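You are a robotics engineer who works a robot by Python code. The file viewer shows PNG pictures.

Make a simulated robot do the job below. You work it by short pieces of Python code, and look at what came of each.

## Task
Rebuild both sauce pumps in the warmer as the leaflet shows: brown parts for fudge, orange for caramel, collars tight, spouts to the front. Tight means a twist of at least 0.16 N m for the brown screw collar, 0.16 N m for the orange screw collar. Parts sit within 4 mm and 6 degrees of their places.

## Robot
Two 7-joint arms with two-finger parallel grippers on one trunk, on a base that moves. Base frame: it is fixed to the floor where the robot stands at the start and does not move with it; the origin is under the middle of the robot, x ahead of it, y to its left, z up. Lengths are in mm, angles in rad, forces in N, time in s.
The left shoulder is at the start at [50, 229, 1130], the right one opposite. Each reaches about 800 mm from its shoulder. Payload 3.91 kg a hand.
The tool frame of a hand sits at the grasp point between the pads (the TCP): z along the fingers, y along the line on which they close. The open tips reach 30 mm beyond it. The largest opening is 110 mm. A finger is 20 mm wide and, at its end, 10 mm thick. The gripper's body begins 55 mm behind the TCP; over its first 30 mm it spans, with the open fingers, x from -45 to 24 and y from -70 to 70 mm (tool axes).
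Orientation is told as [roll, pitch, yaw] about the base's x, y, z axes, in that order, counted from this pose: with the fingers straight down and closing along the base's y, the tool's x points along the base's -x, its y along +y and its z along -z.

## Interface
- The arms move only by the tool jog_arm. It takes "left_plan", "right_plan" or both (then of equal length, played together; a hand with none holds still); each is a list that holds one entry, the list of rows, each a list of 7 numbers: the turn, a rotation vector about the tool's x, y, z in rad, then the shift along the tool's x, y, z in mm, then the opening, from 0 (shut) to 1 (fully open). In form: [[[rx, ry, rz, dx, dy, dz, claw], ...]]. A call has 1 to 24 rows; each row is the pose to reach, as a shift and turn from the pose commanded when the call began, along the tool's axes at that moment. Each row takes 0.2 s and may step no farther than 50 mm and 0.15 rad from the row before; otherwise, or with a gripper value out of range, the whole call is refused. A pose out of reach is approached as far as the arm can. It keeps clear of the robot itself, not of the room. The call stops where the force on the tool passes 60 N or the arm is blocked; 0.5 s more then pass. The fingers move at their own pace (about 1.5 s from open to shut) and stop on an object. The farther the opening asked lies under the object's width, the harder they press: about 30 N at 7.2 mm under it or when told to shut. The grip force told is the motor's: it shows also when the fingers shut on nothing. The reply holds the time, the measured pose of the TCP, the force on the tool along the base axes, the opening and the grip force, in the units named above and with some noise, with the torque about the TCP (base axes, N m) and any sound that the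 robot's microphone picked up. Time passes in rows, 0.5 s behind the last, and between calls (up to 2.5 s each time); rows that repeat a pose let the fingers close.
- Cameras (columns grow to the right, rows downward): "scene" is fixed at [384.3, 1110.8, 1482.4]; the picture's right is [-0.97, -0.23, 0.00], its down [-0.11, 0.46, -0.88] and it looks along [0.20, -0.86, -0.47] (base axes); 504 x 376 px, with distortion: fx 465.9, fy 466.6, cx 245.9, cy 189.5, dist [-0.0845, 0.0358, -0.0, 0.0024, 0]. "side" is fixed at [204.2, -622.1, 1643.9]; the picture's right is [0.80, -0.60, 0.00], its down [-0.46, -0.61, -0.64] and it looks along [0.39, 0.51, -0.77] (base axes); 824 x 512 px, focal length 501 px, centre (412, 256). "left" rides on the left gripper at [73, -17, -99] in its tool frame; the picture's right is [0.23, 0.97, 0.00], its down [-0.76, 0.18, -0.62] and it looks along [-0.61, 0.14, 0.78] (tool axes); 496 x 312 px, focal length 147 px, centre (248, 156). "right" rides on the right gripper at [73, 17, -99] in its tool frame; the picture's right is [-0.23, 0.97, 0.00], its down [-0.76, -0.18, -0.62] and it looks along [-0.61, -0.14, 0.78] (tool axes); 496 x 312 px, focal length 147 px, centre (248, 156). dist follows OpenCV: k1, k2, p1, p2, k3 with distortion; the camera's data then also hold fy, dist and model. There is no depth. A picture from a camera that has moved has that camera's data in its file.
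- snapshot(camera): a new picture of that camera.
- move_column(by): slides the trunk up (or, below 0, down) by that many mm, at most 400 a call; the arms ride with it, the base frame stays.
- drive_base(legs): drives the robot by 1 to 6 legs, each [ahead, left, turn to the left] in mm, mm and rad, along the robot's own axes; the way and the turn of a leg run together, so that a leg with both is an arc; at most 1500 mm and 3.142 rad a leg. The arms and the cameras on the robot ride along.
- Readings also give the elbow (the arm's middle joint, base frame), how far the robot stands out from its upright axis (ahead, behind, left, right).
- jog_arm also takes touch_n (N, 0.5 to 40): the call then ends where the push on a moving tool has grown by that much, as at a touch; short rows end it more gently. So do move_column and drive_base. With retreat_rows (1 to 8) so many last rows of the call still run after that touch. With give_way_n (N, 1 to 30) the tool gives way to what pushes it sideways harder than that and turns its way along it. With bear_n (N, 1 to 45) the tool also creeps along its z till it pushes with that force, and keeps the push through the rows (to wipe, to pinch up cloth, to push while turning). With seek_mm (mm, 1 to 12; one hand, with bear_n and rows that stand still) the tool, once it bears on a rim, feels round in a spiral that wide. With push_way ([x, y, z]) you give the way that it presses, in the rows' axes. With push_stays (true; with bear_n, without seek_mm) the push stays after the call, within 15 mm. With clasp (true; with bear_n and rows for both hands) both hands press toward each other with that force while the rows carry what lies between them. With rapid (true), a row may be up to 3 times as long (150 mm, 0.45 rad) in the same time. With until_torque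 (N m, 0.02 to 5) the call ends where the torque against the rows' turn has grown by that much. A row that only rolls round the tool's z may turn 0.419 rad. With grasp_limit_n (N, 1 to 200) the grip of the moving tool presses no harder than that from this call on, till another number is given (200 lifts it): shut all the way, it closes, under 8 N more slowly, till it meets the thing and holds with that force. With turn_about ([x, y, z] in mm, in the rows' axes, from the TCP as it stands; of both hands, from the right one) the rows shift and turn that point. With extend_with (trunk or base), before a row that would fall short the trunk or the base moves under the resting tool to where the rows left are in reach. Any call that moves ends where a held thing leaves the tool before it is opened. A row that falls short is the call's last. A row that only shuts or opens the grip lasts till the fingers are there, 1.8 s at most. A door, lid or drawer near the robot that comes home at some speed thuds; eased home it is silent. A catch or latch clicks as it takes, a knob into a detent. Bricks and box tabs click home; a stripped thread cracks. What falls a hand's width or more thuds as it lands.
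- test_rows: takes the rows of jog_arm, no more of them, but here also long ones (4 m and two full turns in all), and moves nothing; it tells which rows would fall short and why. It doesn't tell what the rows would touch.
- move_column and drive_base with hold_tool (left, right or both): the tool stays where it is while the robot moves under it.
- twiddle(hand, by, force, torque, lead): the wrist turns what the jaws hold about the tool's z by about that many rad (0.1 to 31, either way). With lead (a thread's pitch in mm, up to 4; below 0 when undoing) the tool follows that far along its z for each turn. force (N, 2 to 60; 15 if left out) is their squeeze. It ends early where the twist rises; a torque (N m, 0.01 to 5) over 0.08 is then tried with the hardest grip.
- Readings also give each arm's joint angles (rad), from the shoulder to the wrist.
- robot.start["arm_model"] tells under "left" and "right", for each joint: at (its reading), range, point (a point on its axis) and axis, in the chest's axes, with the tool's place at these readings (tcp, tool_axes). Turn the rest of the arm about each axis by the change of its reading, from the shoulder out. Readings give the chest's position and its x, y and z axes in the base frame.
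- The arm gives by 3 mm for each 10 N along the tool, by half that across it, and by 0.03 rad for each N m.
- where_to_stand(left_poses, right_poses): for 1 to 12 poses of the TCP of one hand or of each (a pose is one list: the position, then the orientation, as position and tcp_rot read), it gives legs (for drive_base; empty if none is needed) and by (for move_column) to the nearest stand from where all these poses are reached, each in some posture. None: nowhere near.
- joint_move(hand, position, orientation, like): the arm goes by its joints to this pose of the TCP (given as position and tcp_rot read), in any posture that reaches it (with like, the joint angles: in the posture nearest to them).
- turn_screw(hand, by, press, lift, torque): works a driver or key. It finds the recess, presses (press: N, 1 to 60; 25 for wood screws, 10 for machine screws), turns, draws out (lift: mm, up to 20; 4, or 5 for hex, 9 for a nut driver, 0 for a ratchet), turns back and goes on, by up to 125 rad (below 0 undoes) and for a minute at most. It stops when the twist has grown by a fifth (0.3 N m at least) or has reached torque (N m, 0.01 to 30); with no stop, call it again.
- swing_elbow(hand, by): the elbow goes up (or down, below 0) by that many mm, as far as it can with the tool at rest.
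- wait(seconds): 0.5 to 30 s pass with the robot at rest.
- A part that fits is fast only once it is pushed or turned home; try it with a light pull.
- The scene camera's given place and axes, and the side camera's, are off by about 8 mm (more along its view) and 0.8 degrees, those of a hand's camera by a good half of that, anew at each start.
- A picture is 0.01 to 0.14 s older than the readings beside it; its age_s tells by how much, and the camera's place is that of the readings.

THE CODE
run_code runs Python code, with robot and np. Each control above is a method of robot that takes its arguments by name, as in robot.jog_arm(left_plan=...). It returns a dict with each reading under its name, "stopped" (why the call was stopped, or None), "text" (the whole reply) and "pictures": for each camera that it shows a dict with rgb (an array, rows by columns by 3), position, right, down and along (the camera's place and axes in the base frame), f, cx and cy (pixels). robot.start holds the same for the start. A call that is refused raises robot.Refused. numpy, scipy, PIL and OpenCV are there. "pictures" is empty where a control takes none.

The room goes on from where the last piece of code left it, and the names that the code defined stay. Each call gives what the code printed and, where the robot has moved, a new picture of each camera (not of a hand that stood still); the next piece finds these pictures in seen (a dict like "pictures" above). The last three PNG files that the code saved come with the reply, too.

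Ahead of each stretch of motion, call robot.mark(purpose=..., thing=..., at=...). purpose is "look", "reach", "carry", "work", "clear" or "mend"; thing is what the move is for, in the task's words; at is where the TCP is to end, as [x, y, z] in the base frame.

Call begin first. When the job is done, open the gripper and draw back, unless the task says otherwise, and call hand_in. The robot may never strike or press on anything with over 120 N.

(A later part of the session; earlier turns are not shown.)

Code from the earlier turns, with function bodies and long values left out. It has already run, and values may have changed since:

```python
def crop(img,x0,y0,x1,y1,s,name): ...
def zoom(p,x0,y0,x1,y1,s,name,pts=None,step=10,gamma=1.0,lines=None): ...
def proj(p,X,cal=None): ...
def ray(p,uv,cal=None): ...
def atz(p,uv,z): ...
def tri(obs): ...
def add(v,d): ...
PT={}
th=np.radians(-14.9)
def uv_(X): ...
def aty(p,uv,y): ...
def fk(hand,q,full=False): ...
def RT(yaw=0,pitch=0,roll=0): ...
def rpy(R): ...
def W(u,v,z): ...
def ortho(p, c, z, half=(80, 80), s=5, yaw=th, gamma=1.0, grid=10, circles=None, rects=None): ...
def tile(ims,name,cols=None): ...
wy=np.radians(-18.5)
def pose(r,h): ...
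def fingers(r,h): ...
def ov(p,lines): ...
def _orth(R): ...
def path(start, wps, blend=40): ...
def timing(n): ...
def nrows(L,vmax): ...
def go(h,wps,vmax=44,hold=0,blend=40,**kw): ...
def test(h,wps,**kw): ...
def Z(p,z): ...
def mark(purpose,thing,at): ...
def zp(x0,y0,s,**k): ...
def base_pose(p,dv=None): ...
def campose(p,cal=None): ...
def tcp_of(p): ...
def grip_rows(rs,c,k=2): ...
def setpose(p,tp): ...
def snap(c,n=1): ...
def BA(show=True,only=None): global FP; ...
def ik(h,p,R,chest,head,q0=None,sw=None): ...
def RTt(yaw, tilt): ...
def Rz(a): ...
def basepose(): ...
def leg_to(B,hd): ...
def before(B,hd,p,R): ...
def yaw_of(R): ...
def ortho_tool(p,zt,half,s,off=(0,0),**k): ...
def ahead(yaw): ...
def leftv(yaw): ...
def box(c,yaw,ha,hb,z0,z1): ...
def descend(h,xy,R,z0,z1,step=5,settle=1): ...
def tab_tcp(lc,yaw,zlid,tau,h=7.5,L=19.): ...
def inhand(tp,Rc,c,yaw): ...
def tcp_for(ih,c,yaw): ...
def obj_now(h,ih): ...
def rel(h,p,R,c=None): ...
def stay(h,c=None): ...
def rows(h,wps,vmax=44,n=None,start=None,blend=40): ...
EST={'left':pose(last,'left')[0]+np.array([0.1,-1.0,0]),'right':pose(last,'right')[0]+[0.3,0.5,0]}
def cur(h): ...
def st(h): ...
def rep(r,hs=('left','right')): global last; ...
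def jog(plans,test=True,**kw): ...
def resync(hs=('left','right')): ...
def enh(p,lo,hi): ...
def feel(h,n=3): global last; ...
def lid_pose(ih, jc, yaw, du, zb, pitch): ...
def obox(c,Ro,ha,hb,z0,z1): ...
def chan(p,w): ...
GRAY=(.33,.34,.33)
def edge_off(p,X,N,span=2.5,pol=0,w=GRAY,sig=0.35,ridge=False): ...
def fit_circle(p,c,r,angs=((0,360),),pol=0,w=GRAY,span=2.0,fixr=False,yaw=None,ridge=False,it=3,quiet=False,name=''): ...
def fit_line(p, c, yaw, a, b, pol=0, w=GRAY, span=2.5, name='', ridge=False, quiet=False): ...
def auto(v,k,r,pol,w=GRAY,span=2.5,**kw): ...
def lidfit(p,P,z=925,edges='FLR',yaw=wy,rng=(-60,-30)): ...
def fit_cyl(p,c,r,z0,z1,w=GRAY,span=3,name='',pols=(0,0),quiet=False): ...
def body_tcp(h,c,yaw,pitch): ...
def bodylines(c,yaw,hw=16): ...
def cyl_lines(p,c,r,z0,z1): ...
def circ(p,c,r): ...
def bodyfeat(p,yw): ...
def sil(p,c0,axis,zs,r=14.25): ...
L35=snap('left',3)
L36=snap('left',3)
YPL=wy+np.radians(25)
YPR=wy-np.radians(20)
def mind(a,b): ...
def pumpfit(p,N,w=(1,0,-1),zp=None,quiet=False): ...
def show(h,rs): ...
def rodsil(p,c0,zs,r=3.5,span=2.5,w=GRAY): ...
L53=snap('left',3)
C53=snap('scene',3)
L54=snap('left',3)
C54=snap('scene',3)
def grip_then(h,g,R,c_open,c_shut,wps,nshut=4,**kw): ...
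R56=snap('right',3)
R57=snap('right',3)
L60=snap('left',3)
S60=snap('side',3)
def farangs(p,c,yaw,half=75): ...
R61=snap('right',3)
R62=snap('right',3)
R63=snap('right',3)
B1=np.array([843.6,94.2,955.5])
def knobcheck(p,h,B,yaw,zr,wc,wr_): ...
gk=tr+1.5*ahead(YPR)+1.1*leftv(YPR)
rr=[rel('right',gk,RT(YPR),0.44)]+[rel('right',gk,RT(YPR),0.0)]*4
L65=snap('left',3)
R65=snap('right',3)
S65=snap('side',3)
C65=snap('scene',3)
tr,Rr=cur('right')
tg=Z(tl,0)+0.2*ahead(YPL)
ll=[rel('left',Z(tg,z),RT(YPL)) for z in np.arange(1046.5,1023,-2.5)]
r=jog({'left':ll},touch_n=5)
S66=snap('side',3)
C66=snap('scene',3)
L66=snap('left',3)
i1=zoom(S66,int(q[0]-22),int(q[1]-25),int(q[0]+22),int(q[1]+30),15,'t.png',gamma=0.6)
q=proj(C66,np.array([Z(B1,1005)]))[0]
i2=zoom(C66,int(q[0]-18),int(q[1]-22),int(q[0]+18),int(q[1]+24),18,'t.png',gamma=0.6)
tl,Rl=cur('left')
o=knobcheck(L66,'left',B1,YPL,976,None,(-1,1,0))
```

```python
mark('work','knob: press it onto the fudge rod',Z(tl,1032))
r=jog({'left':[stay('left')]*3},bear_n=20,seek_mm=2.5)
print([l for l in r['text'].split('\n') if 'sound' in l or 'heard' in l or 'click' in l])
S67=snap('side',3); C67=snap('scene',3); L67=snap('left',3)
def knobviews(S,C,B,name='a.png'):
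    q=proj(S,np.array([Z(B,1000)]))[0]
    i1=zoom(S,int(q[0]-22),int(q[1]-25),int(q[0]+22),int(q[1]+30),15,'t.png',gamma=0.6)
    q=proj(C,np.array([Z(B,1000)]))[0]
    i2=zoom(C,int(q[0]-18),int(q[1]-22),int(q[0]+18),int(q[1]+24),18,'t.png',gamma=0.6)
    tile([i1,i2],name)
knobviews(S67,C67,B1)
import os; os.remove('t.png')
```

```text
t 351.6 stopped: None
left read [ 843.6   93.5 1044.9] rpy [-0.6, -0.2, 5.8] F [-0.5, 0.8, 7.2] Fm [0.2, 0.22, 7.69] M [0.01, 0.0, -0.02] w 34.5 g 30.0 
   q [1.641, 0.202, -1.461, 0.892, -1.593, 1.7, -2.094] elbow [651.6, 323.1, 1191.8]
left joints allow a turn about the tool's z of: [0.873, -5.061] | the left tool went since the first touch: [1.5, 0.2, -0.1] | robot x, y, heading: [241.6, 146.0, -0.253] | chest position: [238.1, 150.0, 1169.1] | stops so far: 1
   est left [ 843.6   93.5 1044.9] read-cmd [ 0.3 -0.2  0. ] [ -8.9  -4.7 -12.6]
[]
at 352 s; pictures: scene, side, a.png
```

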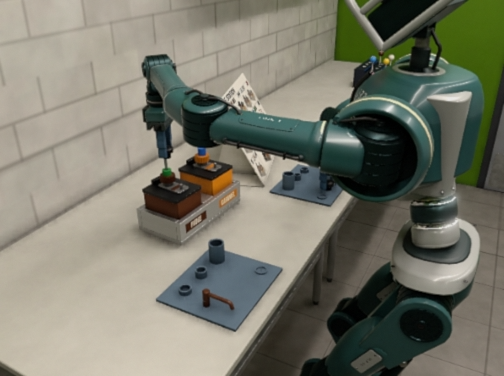

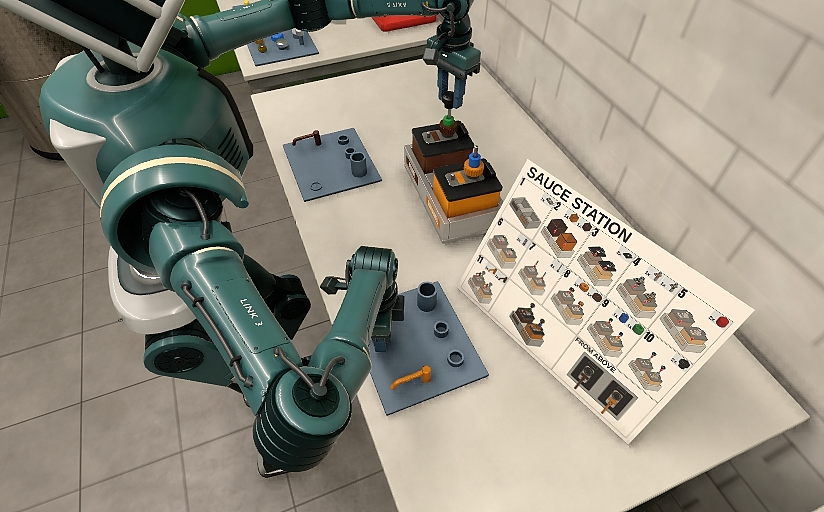

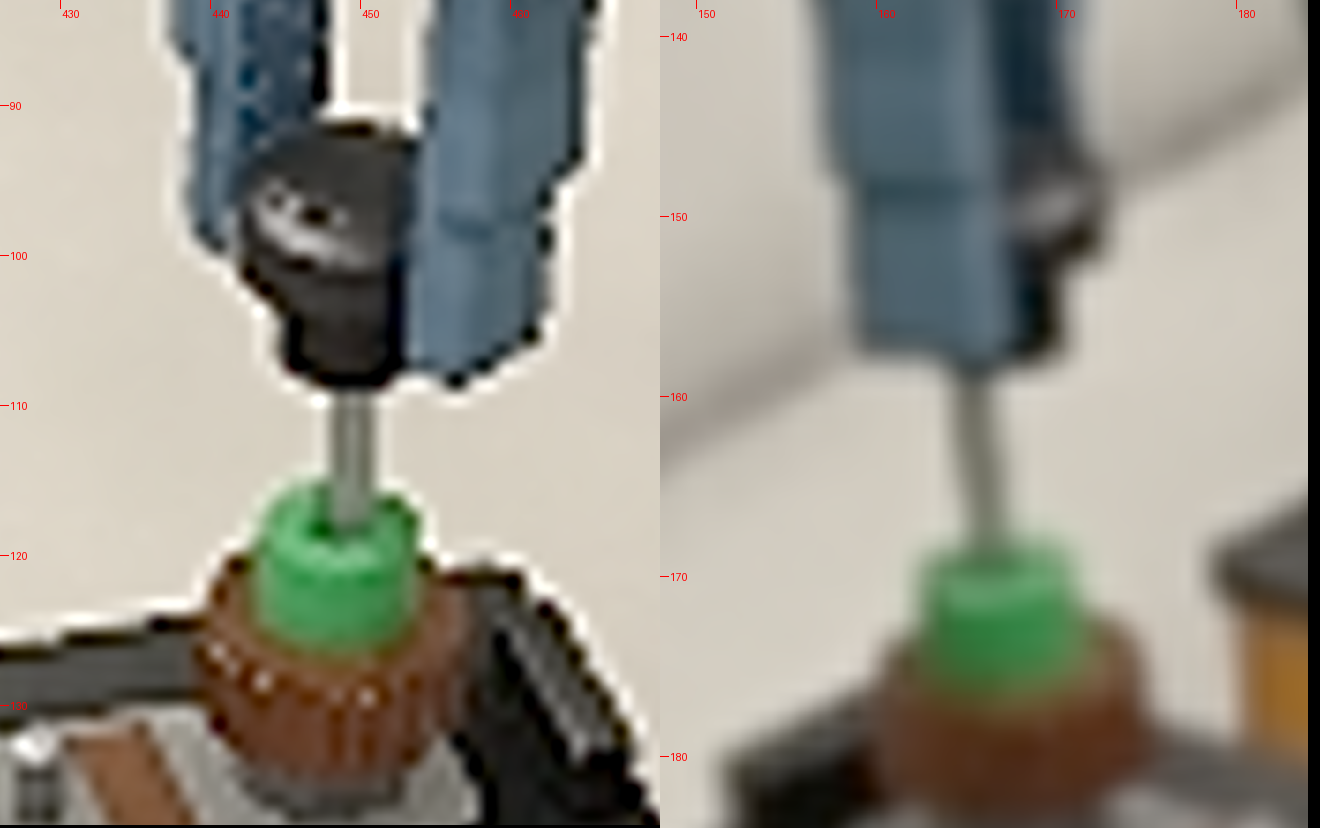

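```python
print(r['text'][-420:])
S68=snap('side',8); C68=snap('scene',8); L68=snap('left',4)
tl,Rl=cur('left')
def edges(p,c0,z,r,sides=(-1,1),span=4,hl=2.5,w=GRAY,pol=0):
    v=np.array(c0)-np.array(p['position']); v[2]=0; v/=np.linalg.norm(v); n=np.array([-v[1],v[0],0]); e=[]
    for s_ in sides:
        P=Z(c0,z)+s_*r*n+np.outer(np.linspace(-hl,hl,11),[0,0,1])
        d,g=edge_off(p,P,np.tile(s_*n,(11,1)),span,pol,w); e.append(round(s_*(r+np.mean(d)),2))
    return e
print('on tray: side',edges(S60,PT['knob1'],814,11,pol=1),edges(S60,PT['knob1'],829,18,pol=1),'scene',edges(C54,PT['knob1'],812,11,pol=1),edges(C54,PT['knob1'],829,18,pol=1))
for nm,p,sd in (('S65',S65,1),('S66',S66,1),('S68',S68,1),('C65',C65,-1),('C66',C66,-1),('C68',C68,-1)):
    zz=1009.5 if nm[1:]=='65' else 1006
    print(nm,'rod',edges(p,B1,993,4,pol=1,hl=3),'stem',edges(p,B1,zz+4,11,(sd,),pol=1),'head',edges(p,B1,zz+22,18,(sd,),pol=1,hl=1.5),'green',edges(p,B1,974,12,w=(-1,1,0),pol=-1))
o=knobcheck(L68,'left',B1,YPL,976,None,(-1,1,0))
fit_circle(L68,Z(o[0],976),5,pol=1,w=(0,1,0),angs=((100,260),),yaw=YPL,name='green hole',span=2.5,fixr=True)
i1=ortho(L68,B1,976,half=(30,25),s=14,yaw=YPL,gamma=0.8,circles=[(0,0,4),(0,0,12)])
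i2=ortho(L66,B1,976,half=(30,25),s=14,yaw=YPL,gamma=0.8,circles=[(0,0,4),(0,0,12)])
tile([i1,i2],'a.png')
```

```text
[230.3, -392.9, 1133.4]
left joints allow a turn about the tool's z of: [0.873, -5.061]
the left tool went since the first touch: [1.5, 0.2, -0.1]
trunk travel left (down, up): [-390.0, 113.0]
robot x, y, heading: [241.6, 146.0, -0.253]
stands out: [646.0, 295.0, 338.0, 590.0]
chest position: [238.1, 150.0, 1169.1]
chest axes: [[0.9682, -0.2503, 0.0007], [0.2503, 0.9682, 0.0001], [-0.0007, 0.0, 1.0]]
stops so far: 1
on tray: side [np.float64(-11.84), np.float64(13.2)] [np.float64(-17.09), np.float64(18.83)] scene [np.float64(-11.05), np.float64(10.18)] [np.float64(-17.94), np.float64(16.05)]
S65 rod [np.float64(-5.54), np.float64(2.9)] stem [np.float64(11.03)] head [np.float64(16.53)] green [np.float64(-12.59), np.float64(10.41)]
S66 rod [np.float64(-5.42), np.float64(3.2)] stem [np.float64(10.86)] head [np.float64(18.07)] green [np.float64(-12.53), np.float64(10.42)]
S68 rod [np.float64(-5.65), np.float64(1.22)] stem [np.float64(10.15)] head [np.float64(16.44)] green [np.float64(-12.99), np.float64(10.02)]
C65 rod [np.float64(-1.27), np.float64(5.04)] stem [np.float64(-11.97)] head [np.float64(-18.56)] green [np.float64(-9.69), np.float64(12.36)]
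C66 rod [np.float64(-1.25), np.float64(5.05)] stem [np.float64(-11.6)] head [np.float64(-18.88)] green [np.float64(-9.56), np.float64(12.5)]
C68 rod [np.float64(-0.51), np.float64(6.73)] stem [np.float64(-11.64)] head [np.float64(-18.94)] green [np.float64(-8.7), np.float64(12.51)]
collar top centre [844.0, 95.26, 961.0] shift(u,v) [0.52, 1.01] r 20.37 mad 0.12 n 30 / 30
ring sides centre [843.47, 95.28, 976.0] shift(u,v) [-0.53, 0.08] r 12 mad 0.1 n 20 / 20
ring foot centre [845.3, 95.69, 961.0] shift(u,v) [1.34, 0.29] r 12 mad 0.1 n 30 / 30
knob rim centre [843.38, 94.04, 1031.6] shift(u,v) [-0.16, 0.56] r 18 mad 0.1 n 28 / 28
knob head foot centre [843.1, 94.77, 1021.6] shift(u,v) [-0.35, 1.32] r 18 mad 0.27 n 24 / 25
green hole centre [844.39, 95.75, 976.0] shift(u,v) [0.44, 0.44] r 5 mad 0.09 n 40 / 40
at 352 s; pictures: a.png
```

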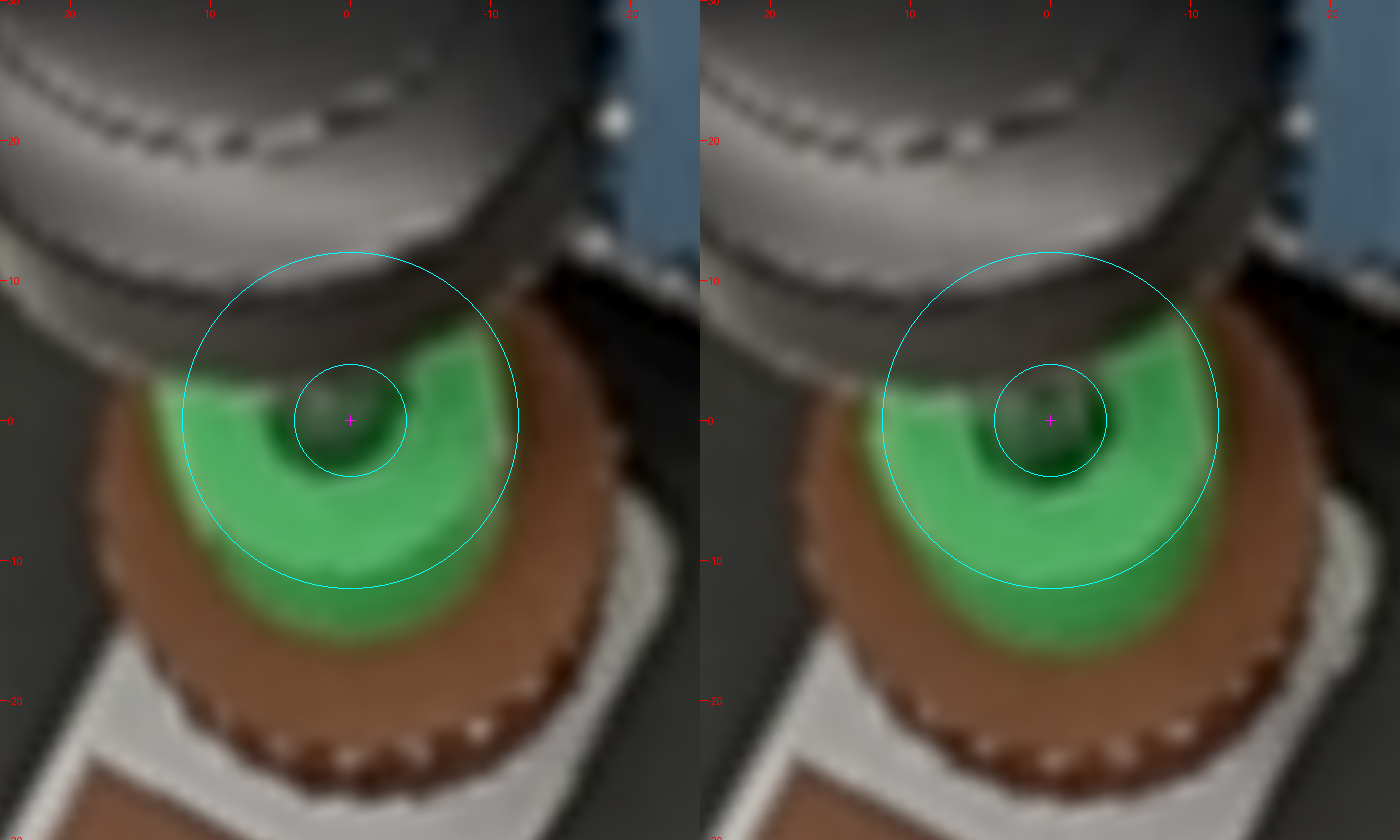

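```python
def fingerlines(p,t,R,w):
    L=[]
    for s_ in (-1,1):
        for z in (8,29):
            L.append(proj(p,np.array([t+R@np.array([x,s_*y,z]) for x,y in ((-10,w/2),(10,w/2),(10,w/2+10),(-10,w/2+10),(-10,w/2))])))
    return L
t66=np.array([843.3,93.7,1045.4]); Rk=RT(YPL)
ims=[]
for p in (C66,S66):
    L=fingerlines(p,t66,Rk,34.5)+[circ(p,Z(t66,t66[2]-13.3),18),circ(p,Z(t66,t66[2]-23.3),18),circ(p,Z(t66,t66[2]-39.2),11.8),circ(p,Z([843.4,94.9,0],976),12),circ(p,Z([843.4,94.9,0],961),20)]
    q=proj(p,np.array([Z(B1,1000)]))[0]
    ims.append(zoom(p,int(q[0]-16),int(q[1]-22),int(q[0]+16),int(q[1]+24),20,'t.png',gamma=0.7,lines=L))
t53=np.array([844.3,93.7,980.8]); p=C53
L=fingerlines(p,t53,Rk,38.3)+[circ(p,Z(t53,t53[2]-14),20),circ(p,Z(t53,t53[2]-32),20)]
q=proj(p,np.array([Z(B1,960)]))[0]
ims.append(zoom(p,int(q[0]-16),int(q[1]-22),int(q[0]+16),int(q[1]+24),20,'t.png',gamma=0.7,lines=L))
tile(ims,'a.png'); os.remove('t.png')
```

```text
at 352 s; pictures: a.png
```

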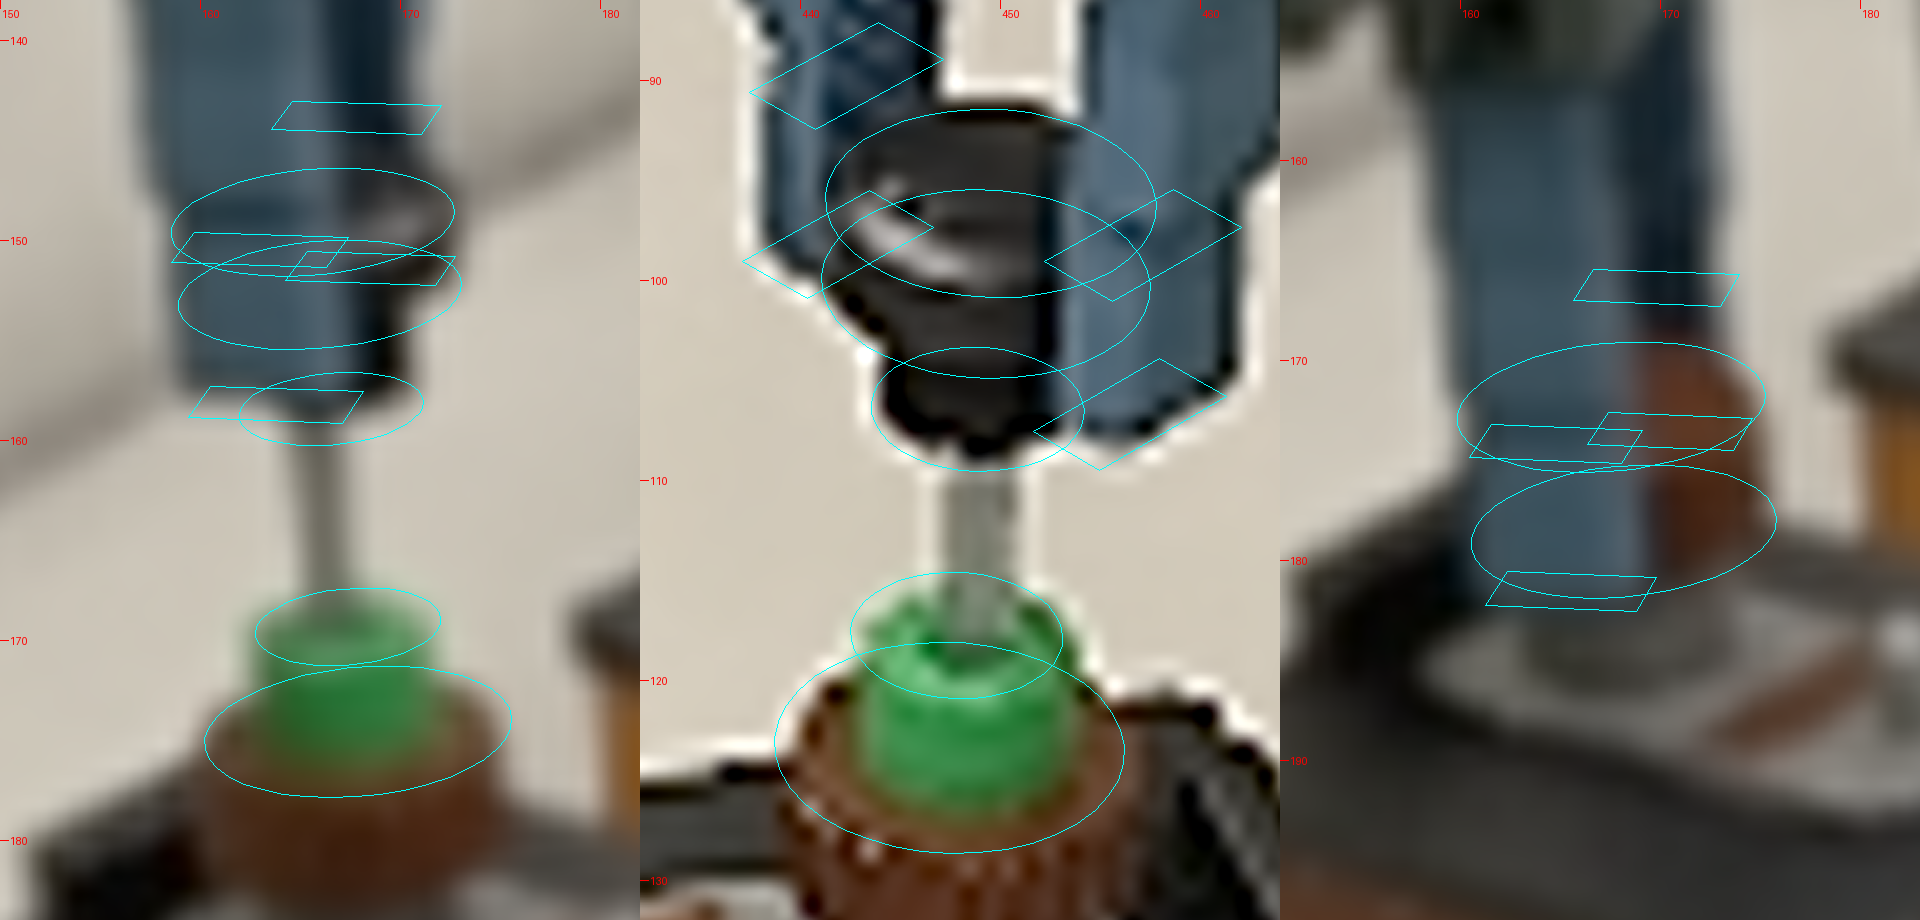

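```python
tl,Rl=cur('left')
tg=Z(tl,1048.5)+2.6*ahead(YPL)+0.5*leftv(YPL)
mark('mend','knob: centre it over the fudge rod',tg)
ll=[rel('left',Z(tl,1049.5),RT(YPL)),rel('left',Z(tg,1049.5),RT(YPL)),rel('left',tg,RT(YPL)),rel('left',tg,RT(YPL))]
r=jog({'left':ll})
S69=snap('side',6); C69=snap('scene',6); L69=snap('left',4)
tl,Rl=cur('left')
o=knobcheck(L69,'left',B1,YPL,976,None,(-1,1,0))
fit_circle(L69,Z(o[0],976),5,pol=1,w=(0,1,0),angs=((100,260),),yaw=YPL,name='green hole',span=2.5,fixr=True)
def fx(e): return [float(x) for x in e]
for nm,p,sd in (('S69',S69,1),('C69',C69,-1)):
    zz=tl[2]-39.2
    print(nm,'rod',fx(edges(p,B1,995,4,pol=1,hl=3)),'stem',fx(edges(p,B1,zz+4,11,(sd,),pol=1)),'head',fx(edges(p,B1,zz+22,18,(sd,),pol=1,hl=1.5)),'green',fx(edges(p,B1,974,12,w=(-1,1,0),pol=-1)))
knobviews(S69,C69,B1); os.remove('t.png')
```

```text
t 352.4 stopped: None
left read [ 846.7   92.5 1046.5] rpy [0.3, -0.1, 7.4] F [-0.2, 0.5, 1.4] Fm None M [0.03, 0.03, 0.0] w 34.5 g 29.7 
   q [1.646, 0.18, -1.468, 0.853, -1.595, 1.714, -2.086] elbow [651.6, 317.2, 1195.6]
left joints allow a turn about the tool's z of: [0.873, -5.061] | robot x, y, heading: [241.6, 146.0, -0.253] | chest position: [238.5, 150.0, 1169.1] | stops so far: 1
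   est left [ 846.1   94.3 1048.5] read-cmd [ 0.6 -1.8 -2. ] [ 6.1 -0.3 15.6]
collar top centre [845.54, 96.87, 961.0] shift(u,v) [2.23, 2.44] r 20.75 mad 0.07 n 30 / 30
ring sides centre [845.93, 97.12, 976.0] shift(u,v) [0.42, 0.19] r 12 mad 0.45 n 20 / 20
ring foot centre [846.94, 97.42, 961.0] shift(u,v) [1.46, 0.39] r 12 mad 0.08 n 30 / 30
knob rim centre [845.79, 95.27, 1035.2] shift(u,v) [-0.22, 1.01] r 18 mad 0.11 n 28 / 28
knob head foot centre [845.32, 95.81, 1025.2] shift(u,v) [-0.63, 1.6] r 18 mad 0.31 n 25 / 25
green hole centre [846.22, 97.42, 976.0] shift(u,v) [0.74, 0.46] r 5 mad 0.09 n 40 / 40
S69 rod [-7.24, 0.92] stem [8.91] head [22.0] green [-13.15, 9.38]
C69 rod [0.0, 7.7] stem [-9.26] head [-17.35] green [-8.44, 12.77]
at 352 s; pictures: scene, side, a.png
```

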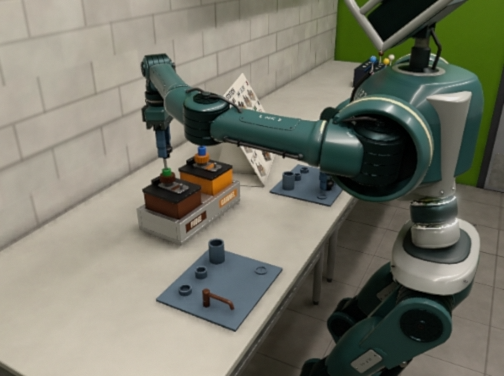

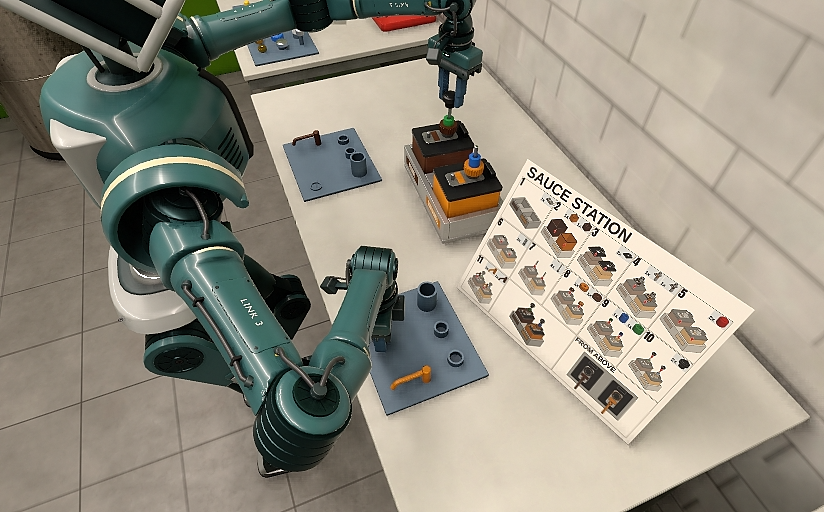

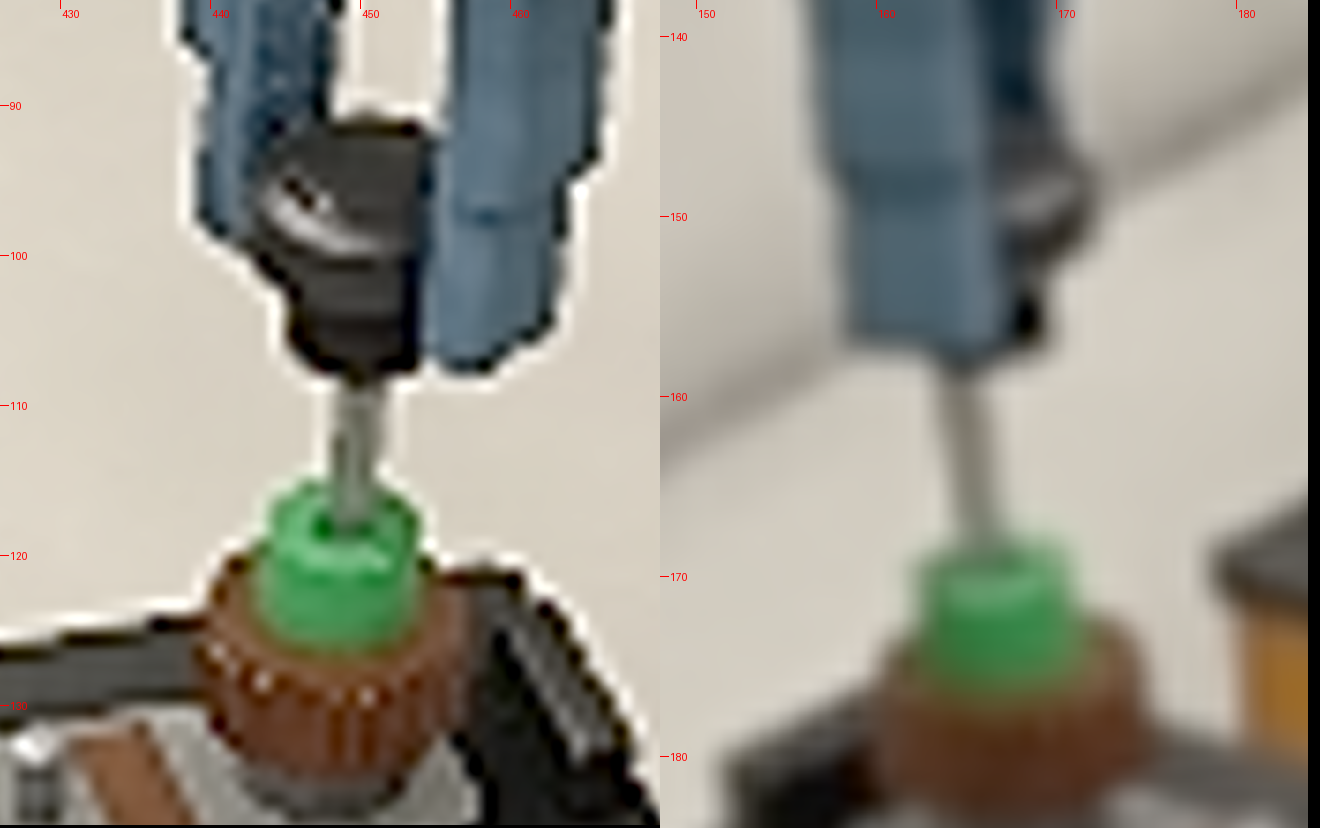

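```python
tl,Rl=cur('left')
tg=Z(tl,1056)+0.3*leftv(YPL)
mark('mend','knob: lift it clear of the fudge rod',tg)
ll=[rel('left',Z(tg,1054),RT(YPL)),rel('left',Z(tg,1058),RT(YPL)),rel('left',tg,RT(YPL)),rel('left',tg,RT(YPL))]
r=jog({'left':ll})
S70=snap('side',6); C70=snap('scene',6); L70=snap('left',4)
tl,Rl=cur('left')
o=knobcheck(L70,'left',B1,YPL,976,None,(-1,1,0))
fit_circle(L70,Z(o[0],976),5,pol=1,w=(0,1,0),angs=((100,260),),yaw=YPL,name='green hole',span=2.5,fixr=True)
for nm,p,sd in (('S70',S70,1),('C70',C70,-1)):
    zz=tl[2]-39.2
    print(nm,'rod',fx(edges(p,B1,995,4,pol=1,hl=3)),'stem',fx(edges(p,B1,zz+4,11,(sd,),pol=1)),'head',fx(edges(p,B1,zz+22,18,(sd,),pol=1,hl=1.5)),'green',fx(edges(p,B1,974,12,w=(-1,1,0),pol=-1)))
knobviews(S70,C70,B1); os.remove('t.png')
ortho(L70,o[0],976,half=(35,25),s=14,yaw=YPL,gamma=0.8,circles=[(0,0,4),(0,0,12)]).save('b.png')
```

```text
t 353.3 stopped: None
left read [ 847.6   93.5 1052. ] rpy [-0.1, -0.1, 6.4] F [0.0, 0.1, -0.6] Fm None M [0.01, 0.01, 0.0] w 34.5 g 29.7 
   q [1.653, 0.188, -1.461, 0.864, -1.59, 1.717, -2.1] elbow [653.8, 316.5, 1196.4]
left joints allow a turn about the tool's z of: [0.873, -5.061] | robot x, y, heading: [241.6, 146.0, -0.253] | chest position: [240.6, 150.3, 1169.4] | stops so far: 1
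   est left [ 846.1   94.6 1056. ] read-cmd [ 1.5 -1.1 -4. ] [-1.9 -1.2 -1.4]
collar top centre [844.91, 96.5, 961.0] shift(u,v) [1.56, 2.13] r 20.63 mad 0.32 n 25 / 30
ring sides centre [846.05, 97.0, 976.0] shift(u,v) [1.19, 0.37] r 12 mad 0.54 n 20 / 20
ring foot centre [847.35, 97.37, 961.0] shift(u,v) [2.53, 0.59] r 12 mad 0.1 n 30 / 30
knob rim centre [845.74, 95.38, 1042.7] shift(u,v) [-0.26, 0.83] r 18 mad 0.09 n 28 / 28
knob head foot centre [845.16, 95.75, 1032.7] shift(u,v) [-0.79, 1.26] r 18 mad 0.17 n 24 / 25
green hole centre [846.42, 97.14, 976.0] shift(u,v) [1.57, 0.47] r 5 mad 0.09 n 40 / 40
S70 rod [-5.41, 2.9] stem [10.65] head [22.0] green [-13.16, 9.42]
C70 rod [-1.68, 4.74] stem [-9.7] head [-16.93] green [-8.82, 13.11]
at 353 s; pictures: scene, left, side, a.png, b.png
```

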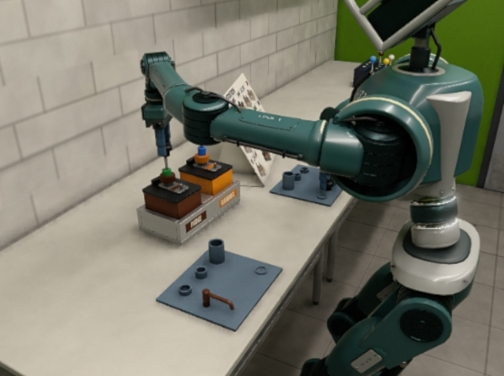

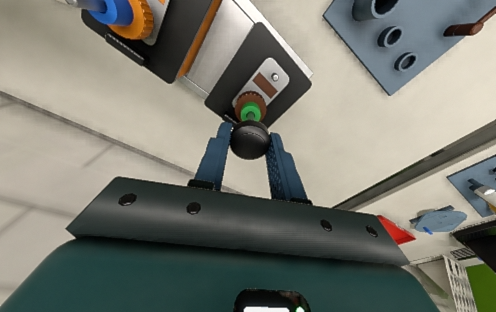

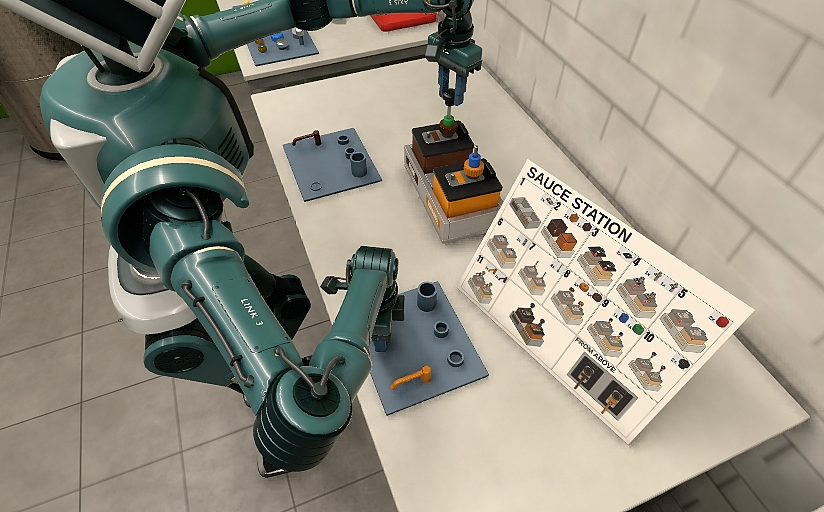

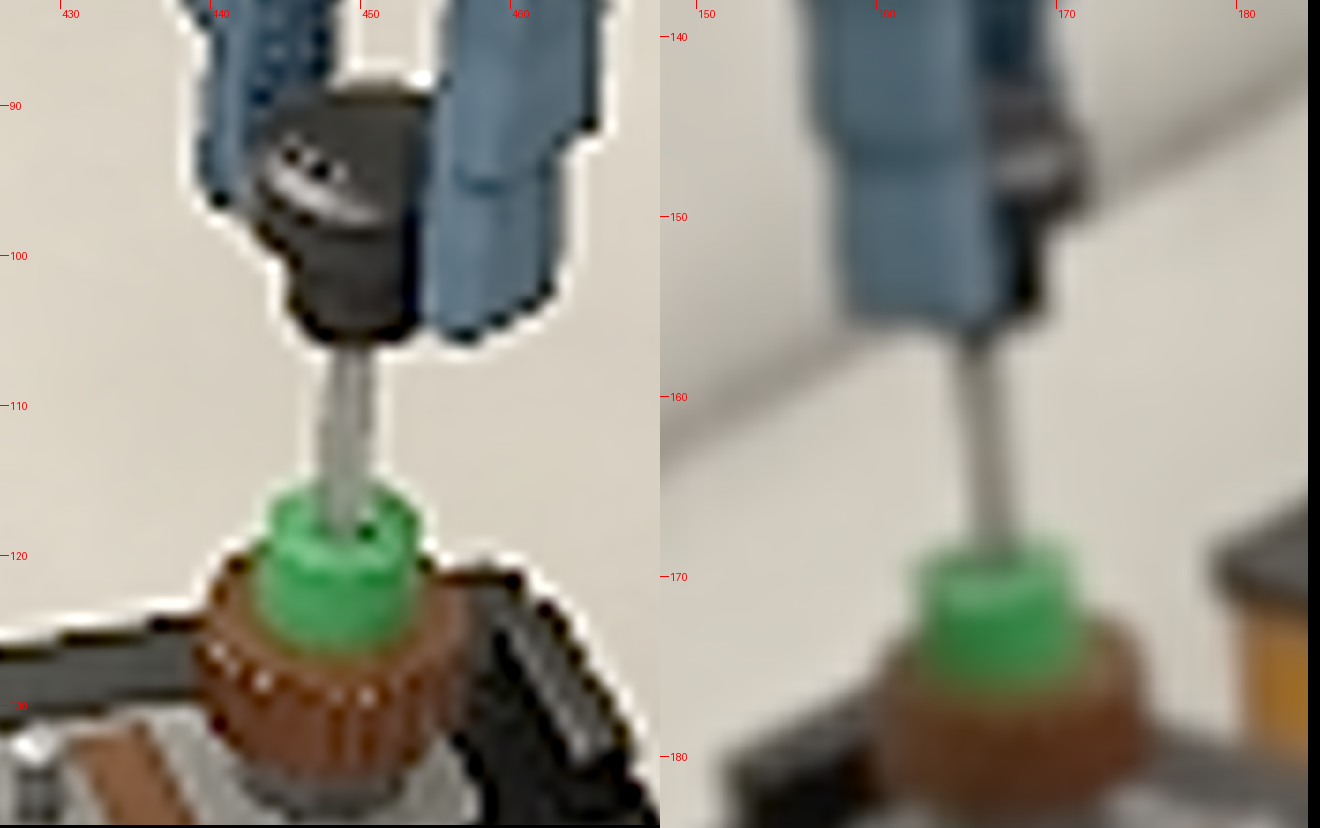

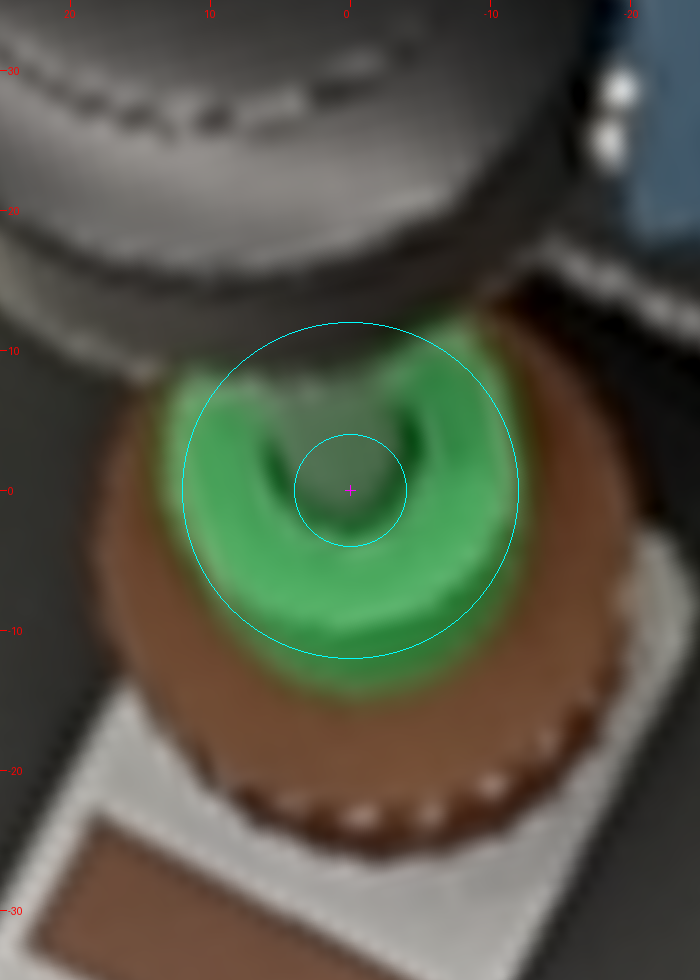

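```python
k=np.array([652.6,312.0,0])
ims=[]
for p in (L35,L36):
    c_,r_=fit_circle(p,Z(k,834),18,pol=1,w=(0,0,1),angs=farangs(p,k,th,100),span=4,fixr=True,name='rim')
    ims.append(ortho(p,c_,834,half=(40,45),s=10,yaw=th,gamma=0.45,circles=[(0,0,18)]))
    print('cam rel',np.round(uv_(p['position'])[:2]-uv_(c_)[:2],1),p['position'][2])
tile(ims,'a.png')
# rod top height
for nm,p,cc,yaw in (('L53',L53,np.array([844.3,93.7,0]),YPL),('L60',L60,np.array([843.,94.1,0]),YPL),('L54',L54,np.array([844.55,95.1,0]),np.radians(57)),('R56',R56,np.array([798.9,-48.9,0]),YPR),('R63',R63,np.array([798.4,-50.4,0]),YPR),('R57',R57,np.array([798.4,-48.9,0]),np.radians(-175))):
    c_,r_=fit_circle(p,Z(cc,1008),3.6,pol=1,angs=((-70,70),),yaw=yaw+(0.23 if nm[0]=='L' else -0.23),span=3,fixr=True,quiet=True)
    v=c_-np.array(p['position']); hd=np.linalg.norm(v[:2]); off=(c_-cc)[:2]@v[:2]/hd
    print(nm,'off',round(off,2),'z top',round(1008+off*(-v[2])/(hd+3.6),1))
```

```text
rim centre [652.89, 313.14, 834.0] shift(u,v) [-0.01, 1.18] r 18 mad 0.15 n 50 / 50
cam rel [-76.2 -35.5] 942.9985900264369
rim centre [653.08, 313.29, 834.0] shift(u,v) [0.13, 1.37] r 18 mad 0.18 n 50 / 50
cam rel [-75.9 -34.9] 943.0500000000001
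L53 off 1.22 z top 1009.1
L60 off 0.97 z top 1009.0
L54 off -0.46 z top 1007.6
R56 off -0.37 z top 1007.7
R63 off -1.77 z top 1006.0
R57 off 1.05 z top 1008.9
at 353 s; pictures: a.png
```

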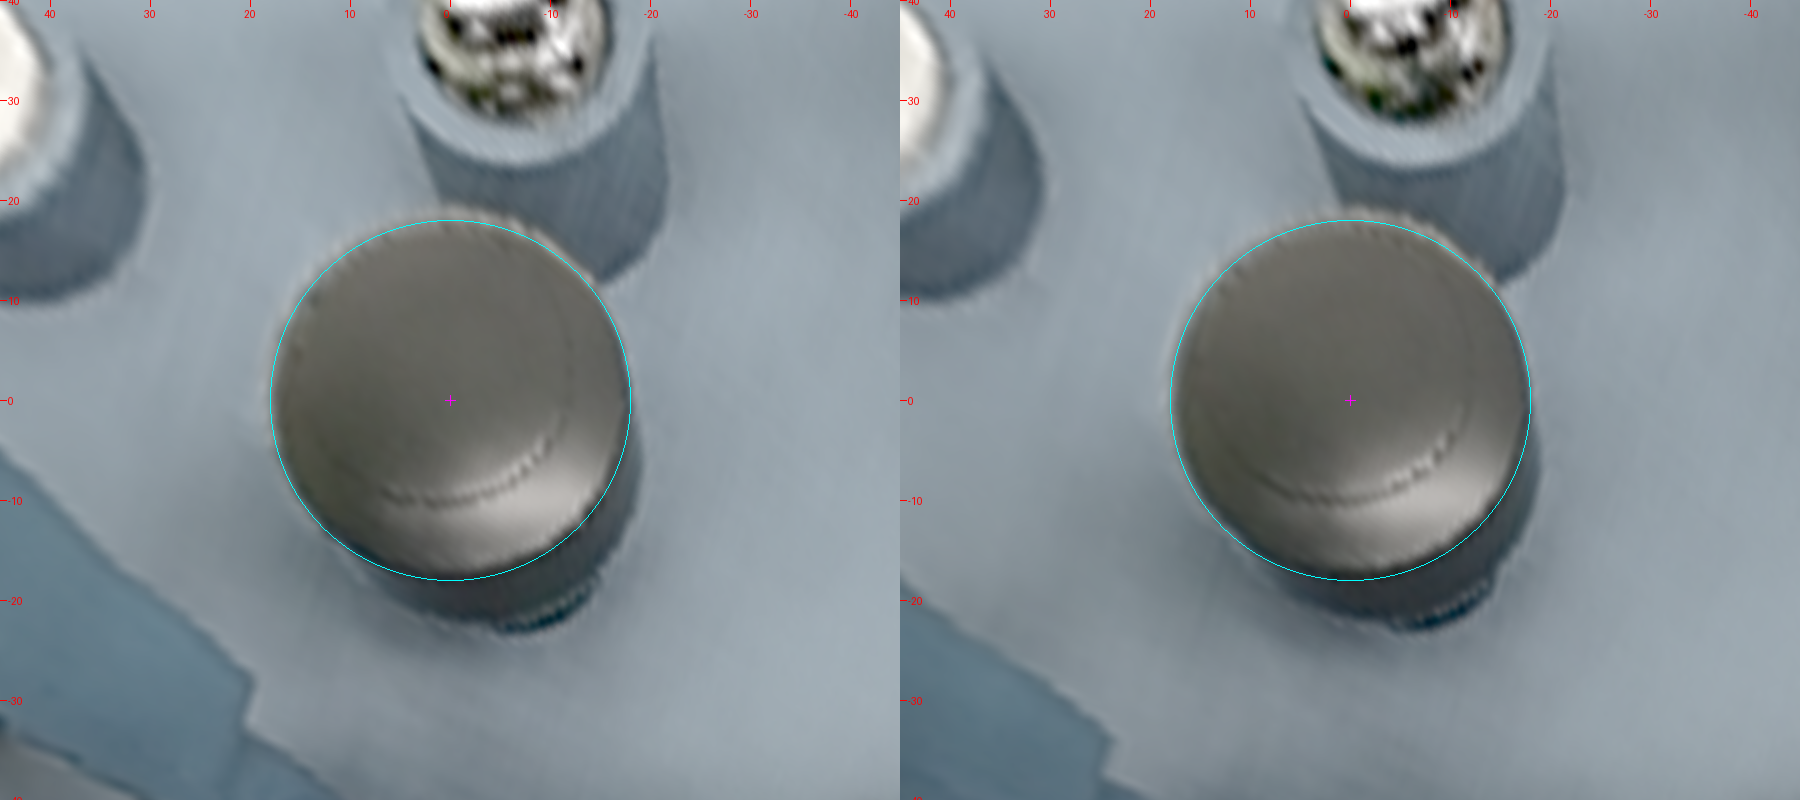

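```python
EST['left'][2]=1053.3; tl,Rl=cur('left')
tg=Z(tl,1049)-0.8*ahead(YPL)+1.6*leftv(YPL)
mark('mend','knob: centre it over the fudge rod',tg)
ll=[rel('left',Z(tg,1051.5),RT(YPL)),rel('left',Z(tg,1050),RT(YPL)),rel('left',tg,RT(YPL)),rel('left',tg,RT(YPL))]
r=jog({'left':ll})
S71=snap('side',6); C71=snap('scene',6); L71=snap('left',4)
tl,Rl=cur('left')
o=knobcheck(L71,'left',B1,YPL,976,None,(-1,1,0))
fit_circle(L71,Z(o[0],976),5,pol=1,w=(0,1,0),angs=((100,260),),yaw=YPL,name='green hole',span=2.5,fixr=True)
for nm,p,sd in (('S71',S71,1),('C71',C71,-1)):
    zz=tl[2]-39.2
    print(nm,'rod',fx(edges(p,B1,995,4,pol=1,hl=3)),'stem',fx(edges(p,B1,zz+4,11,(sd,),pol=1)),'head',fx(edges(p,B1,zz+22,17,(sd,),pol=1,hl=1.5,span=3)),'green',fx(edges(p,B1,974,12,w=(-1,1,0),pol=-1)))
knobviews(S71,C71,B1); os.remove('t.png')
```

```text
t 354.3 stopped: None
left read [ 843.5   96.5 1046.6] rpy [-0.2, -0.2, 6.2] F [1.2, 0.5, -0.3] Fm None M [0.02, 0.01, -0.02] w 34.5 g 30.0 
   q [1.646, 0.208, -1.463, 0.897, -1.592, 1.71, -2.087] elbow [653.3, 326.0, 1195.4]
left joints allow a turn about the tool's z of: [0.873, -5.061] | robot x, y, heading: [241.6, 146.0, -0.253] | chest position: [240.6, 150.3, 1169.4] | stops so far: 1
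   est left [ 845.1   96.1 1049. ] read-cmd [-1.6  0.4 -2.4] [-2.6 -3.3 -4.5]
collar top centre [845.99, 94.99, 961.0] shift(u,v) [2.47, 0.52] r 20.72 mad 0.11 n 30 / 30
ring sides centre [845.1, 94.81, 976.0] shift(u,v) [-0.9, -0.08] r 12 mad 0.22 n 19 / 20
ring foot centre [847.38, 95.32, 961.0] shift(u,v) [1.42, 0.16] r 12 mad 0.09 n 30 / 30
knob rim centre [844.77, 96.86, 1035.7] shift(u,v) [-0.26, 0.81] r 18 mad 0.1 n 28 / 28
knob head foot centre [844.19, 97.36, 1025.7] shift(u,v) [-0.78, 1.37] r 18 mad 0.2 n 24 / 25
green hole centre [846.14, 95.25, 976.0] shift(u,v) [0.18, 0.23] r 5 mad 0.1 n 40 / 40
S71 rod [-5.42, 2.75] stem [11.49] head [18.92] green [-13.18, 9.45]
C71 rod [-1.72, 4.72] stem [-9.35] head [-18.07] green [-8.79, 12.51]
at 354 s; pictures: scene, left, side, a.png
```

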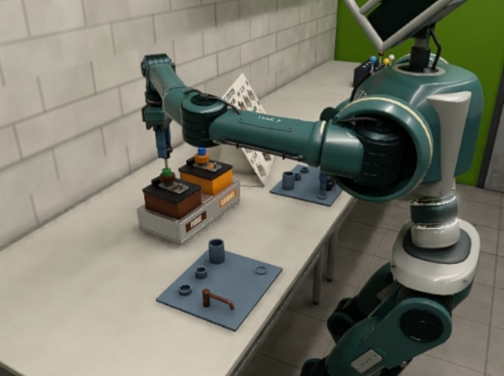

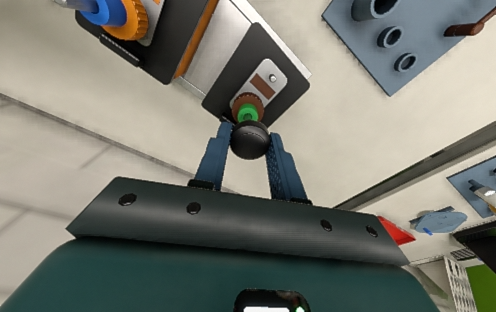

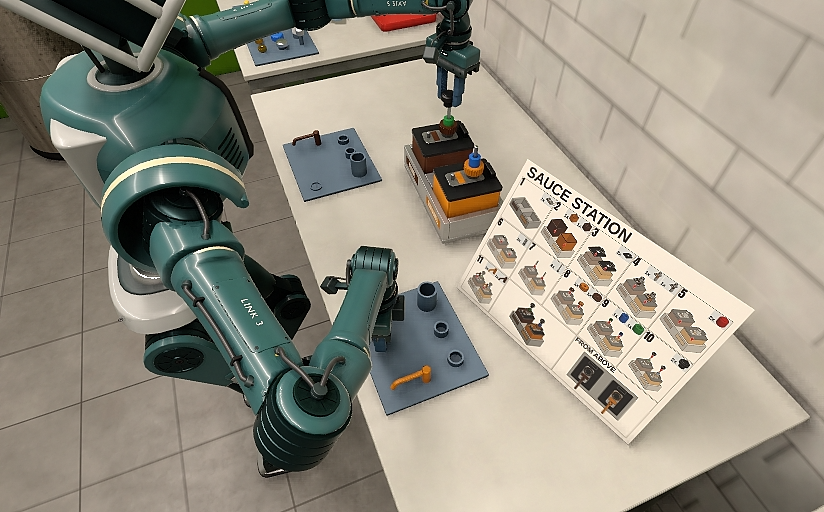

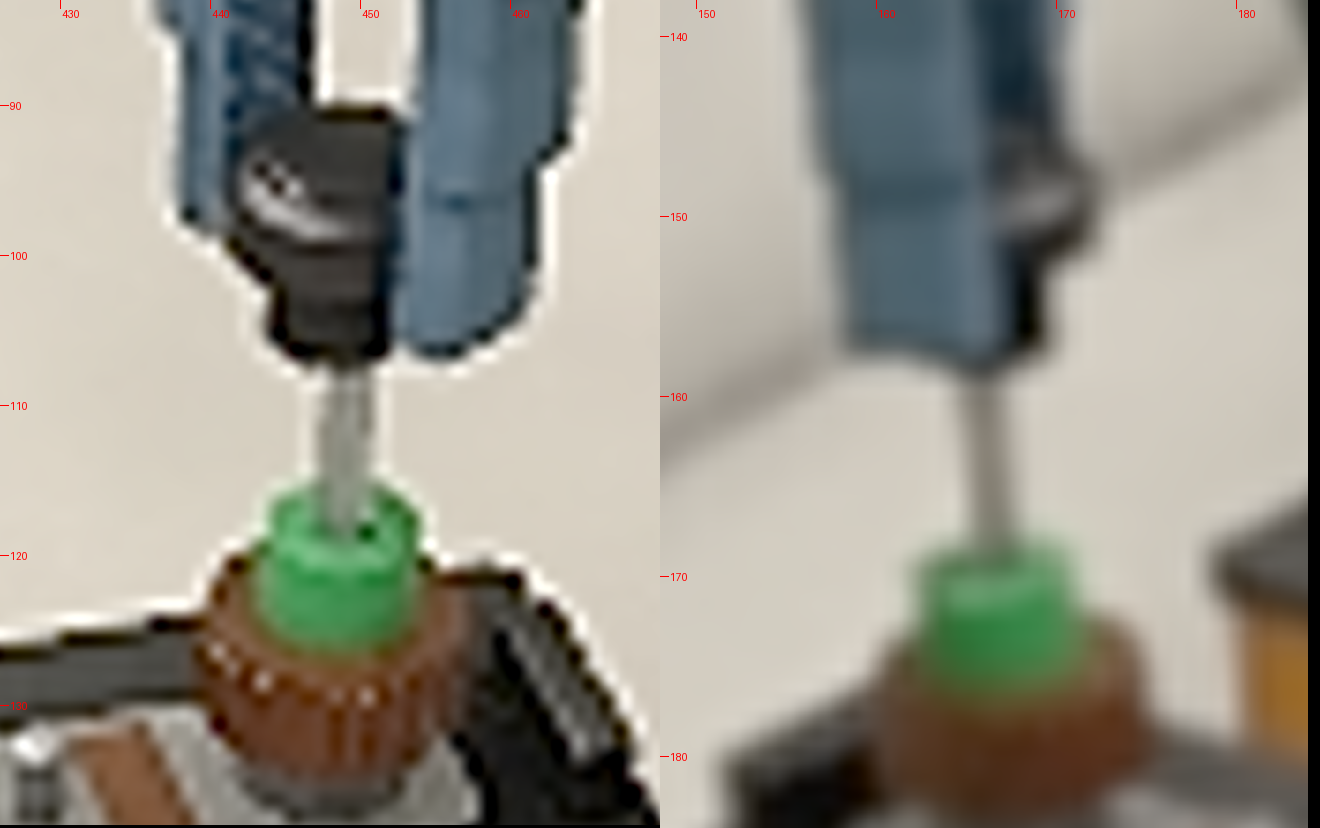

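```python
EST['left'][2]=1046.2; tl,Rl=cur('left')
tg=tl+0.4*ahead(YPL)-0.8*leftv(YPL)+[0,0,0.4]
ll=[rel('left',tg,Rl)]*2
r=jog({'left':ll})
def kstate(p,h,B,yaw,wr_,zr):
    t,_=cur(h)
    c1,r1=fit_circle(p,Z(B,961),20.4,pol=0,w=(1,0,-1),angs=((70,130),(230,290)),yaw=yaw,span=3,quiet=True)
    c1,r1=fit_circle(p,c1,20.4,pol=0,w=(1,0,-1),angs=((70,130),(230,290)),yaw=yaw,span=2,quiet=True)
    cam=np.array(p['position']); c1=cam+(c1-cam)*R0c[h]/r1
    k,_=fit_circle(p,Z(t,t[2]-13.3),18,pol=1,w=(0,0,1),angs=((-55,55),),yaw=yaw,span=3,fixr=True,quiet=True)
    d=k-c1; print('knob-collar du %.2f dv %.2f  true z %.1f'%(d@ahead(yaw),d@leftv(yaw),t[2]+961-c1[2]))
R0c={'left':20.37,'right':20.53}
L72=snap('left',4); kstate(L72,'left',B1,YPL,None,976)
```

```text
t 354.8 stopped: None
left read [ 845.8   94.2 1047.2] rpy [0.1, 0.1, 6.5] F [0.1, -0.2, -0.5] Fm None M [-0.01, -0.01, -0.02] w 34.5 g 29.9 
   q [1.648, 0.195, -1.463, 0.874, -1.592, 1.712, -2.094] elbow [653.4, 321.1, 1195.2]
left joints allow a turn about the tool's z of: [0.873, -5.061] | robot x, y, heading: [241.6, 146.0, -0.253] | chest position: [240.5, 150.2, 1169.4] | stops so far: 1
   est left [ 845.6   95.3 1046.6] read-cmd [ 0.2 -1.1  0.6] [ 0.9  1.1 -0.4]
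knob-collar du 1.21 dv 0.54  true z 1047.4
at 355 s; pictures: scene, side
```

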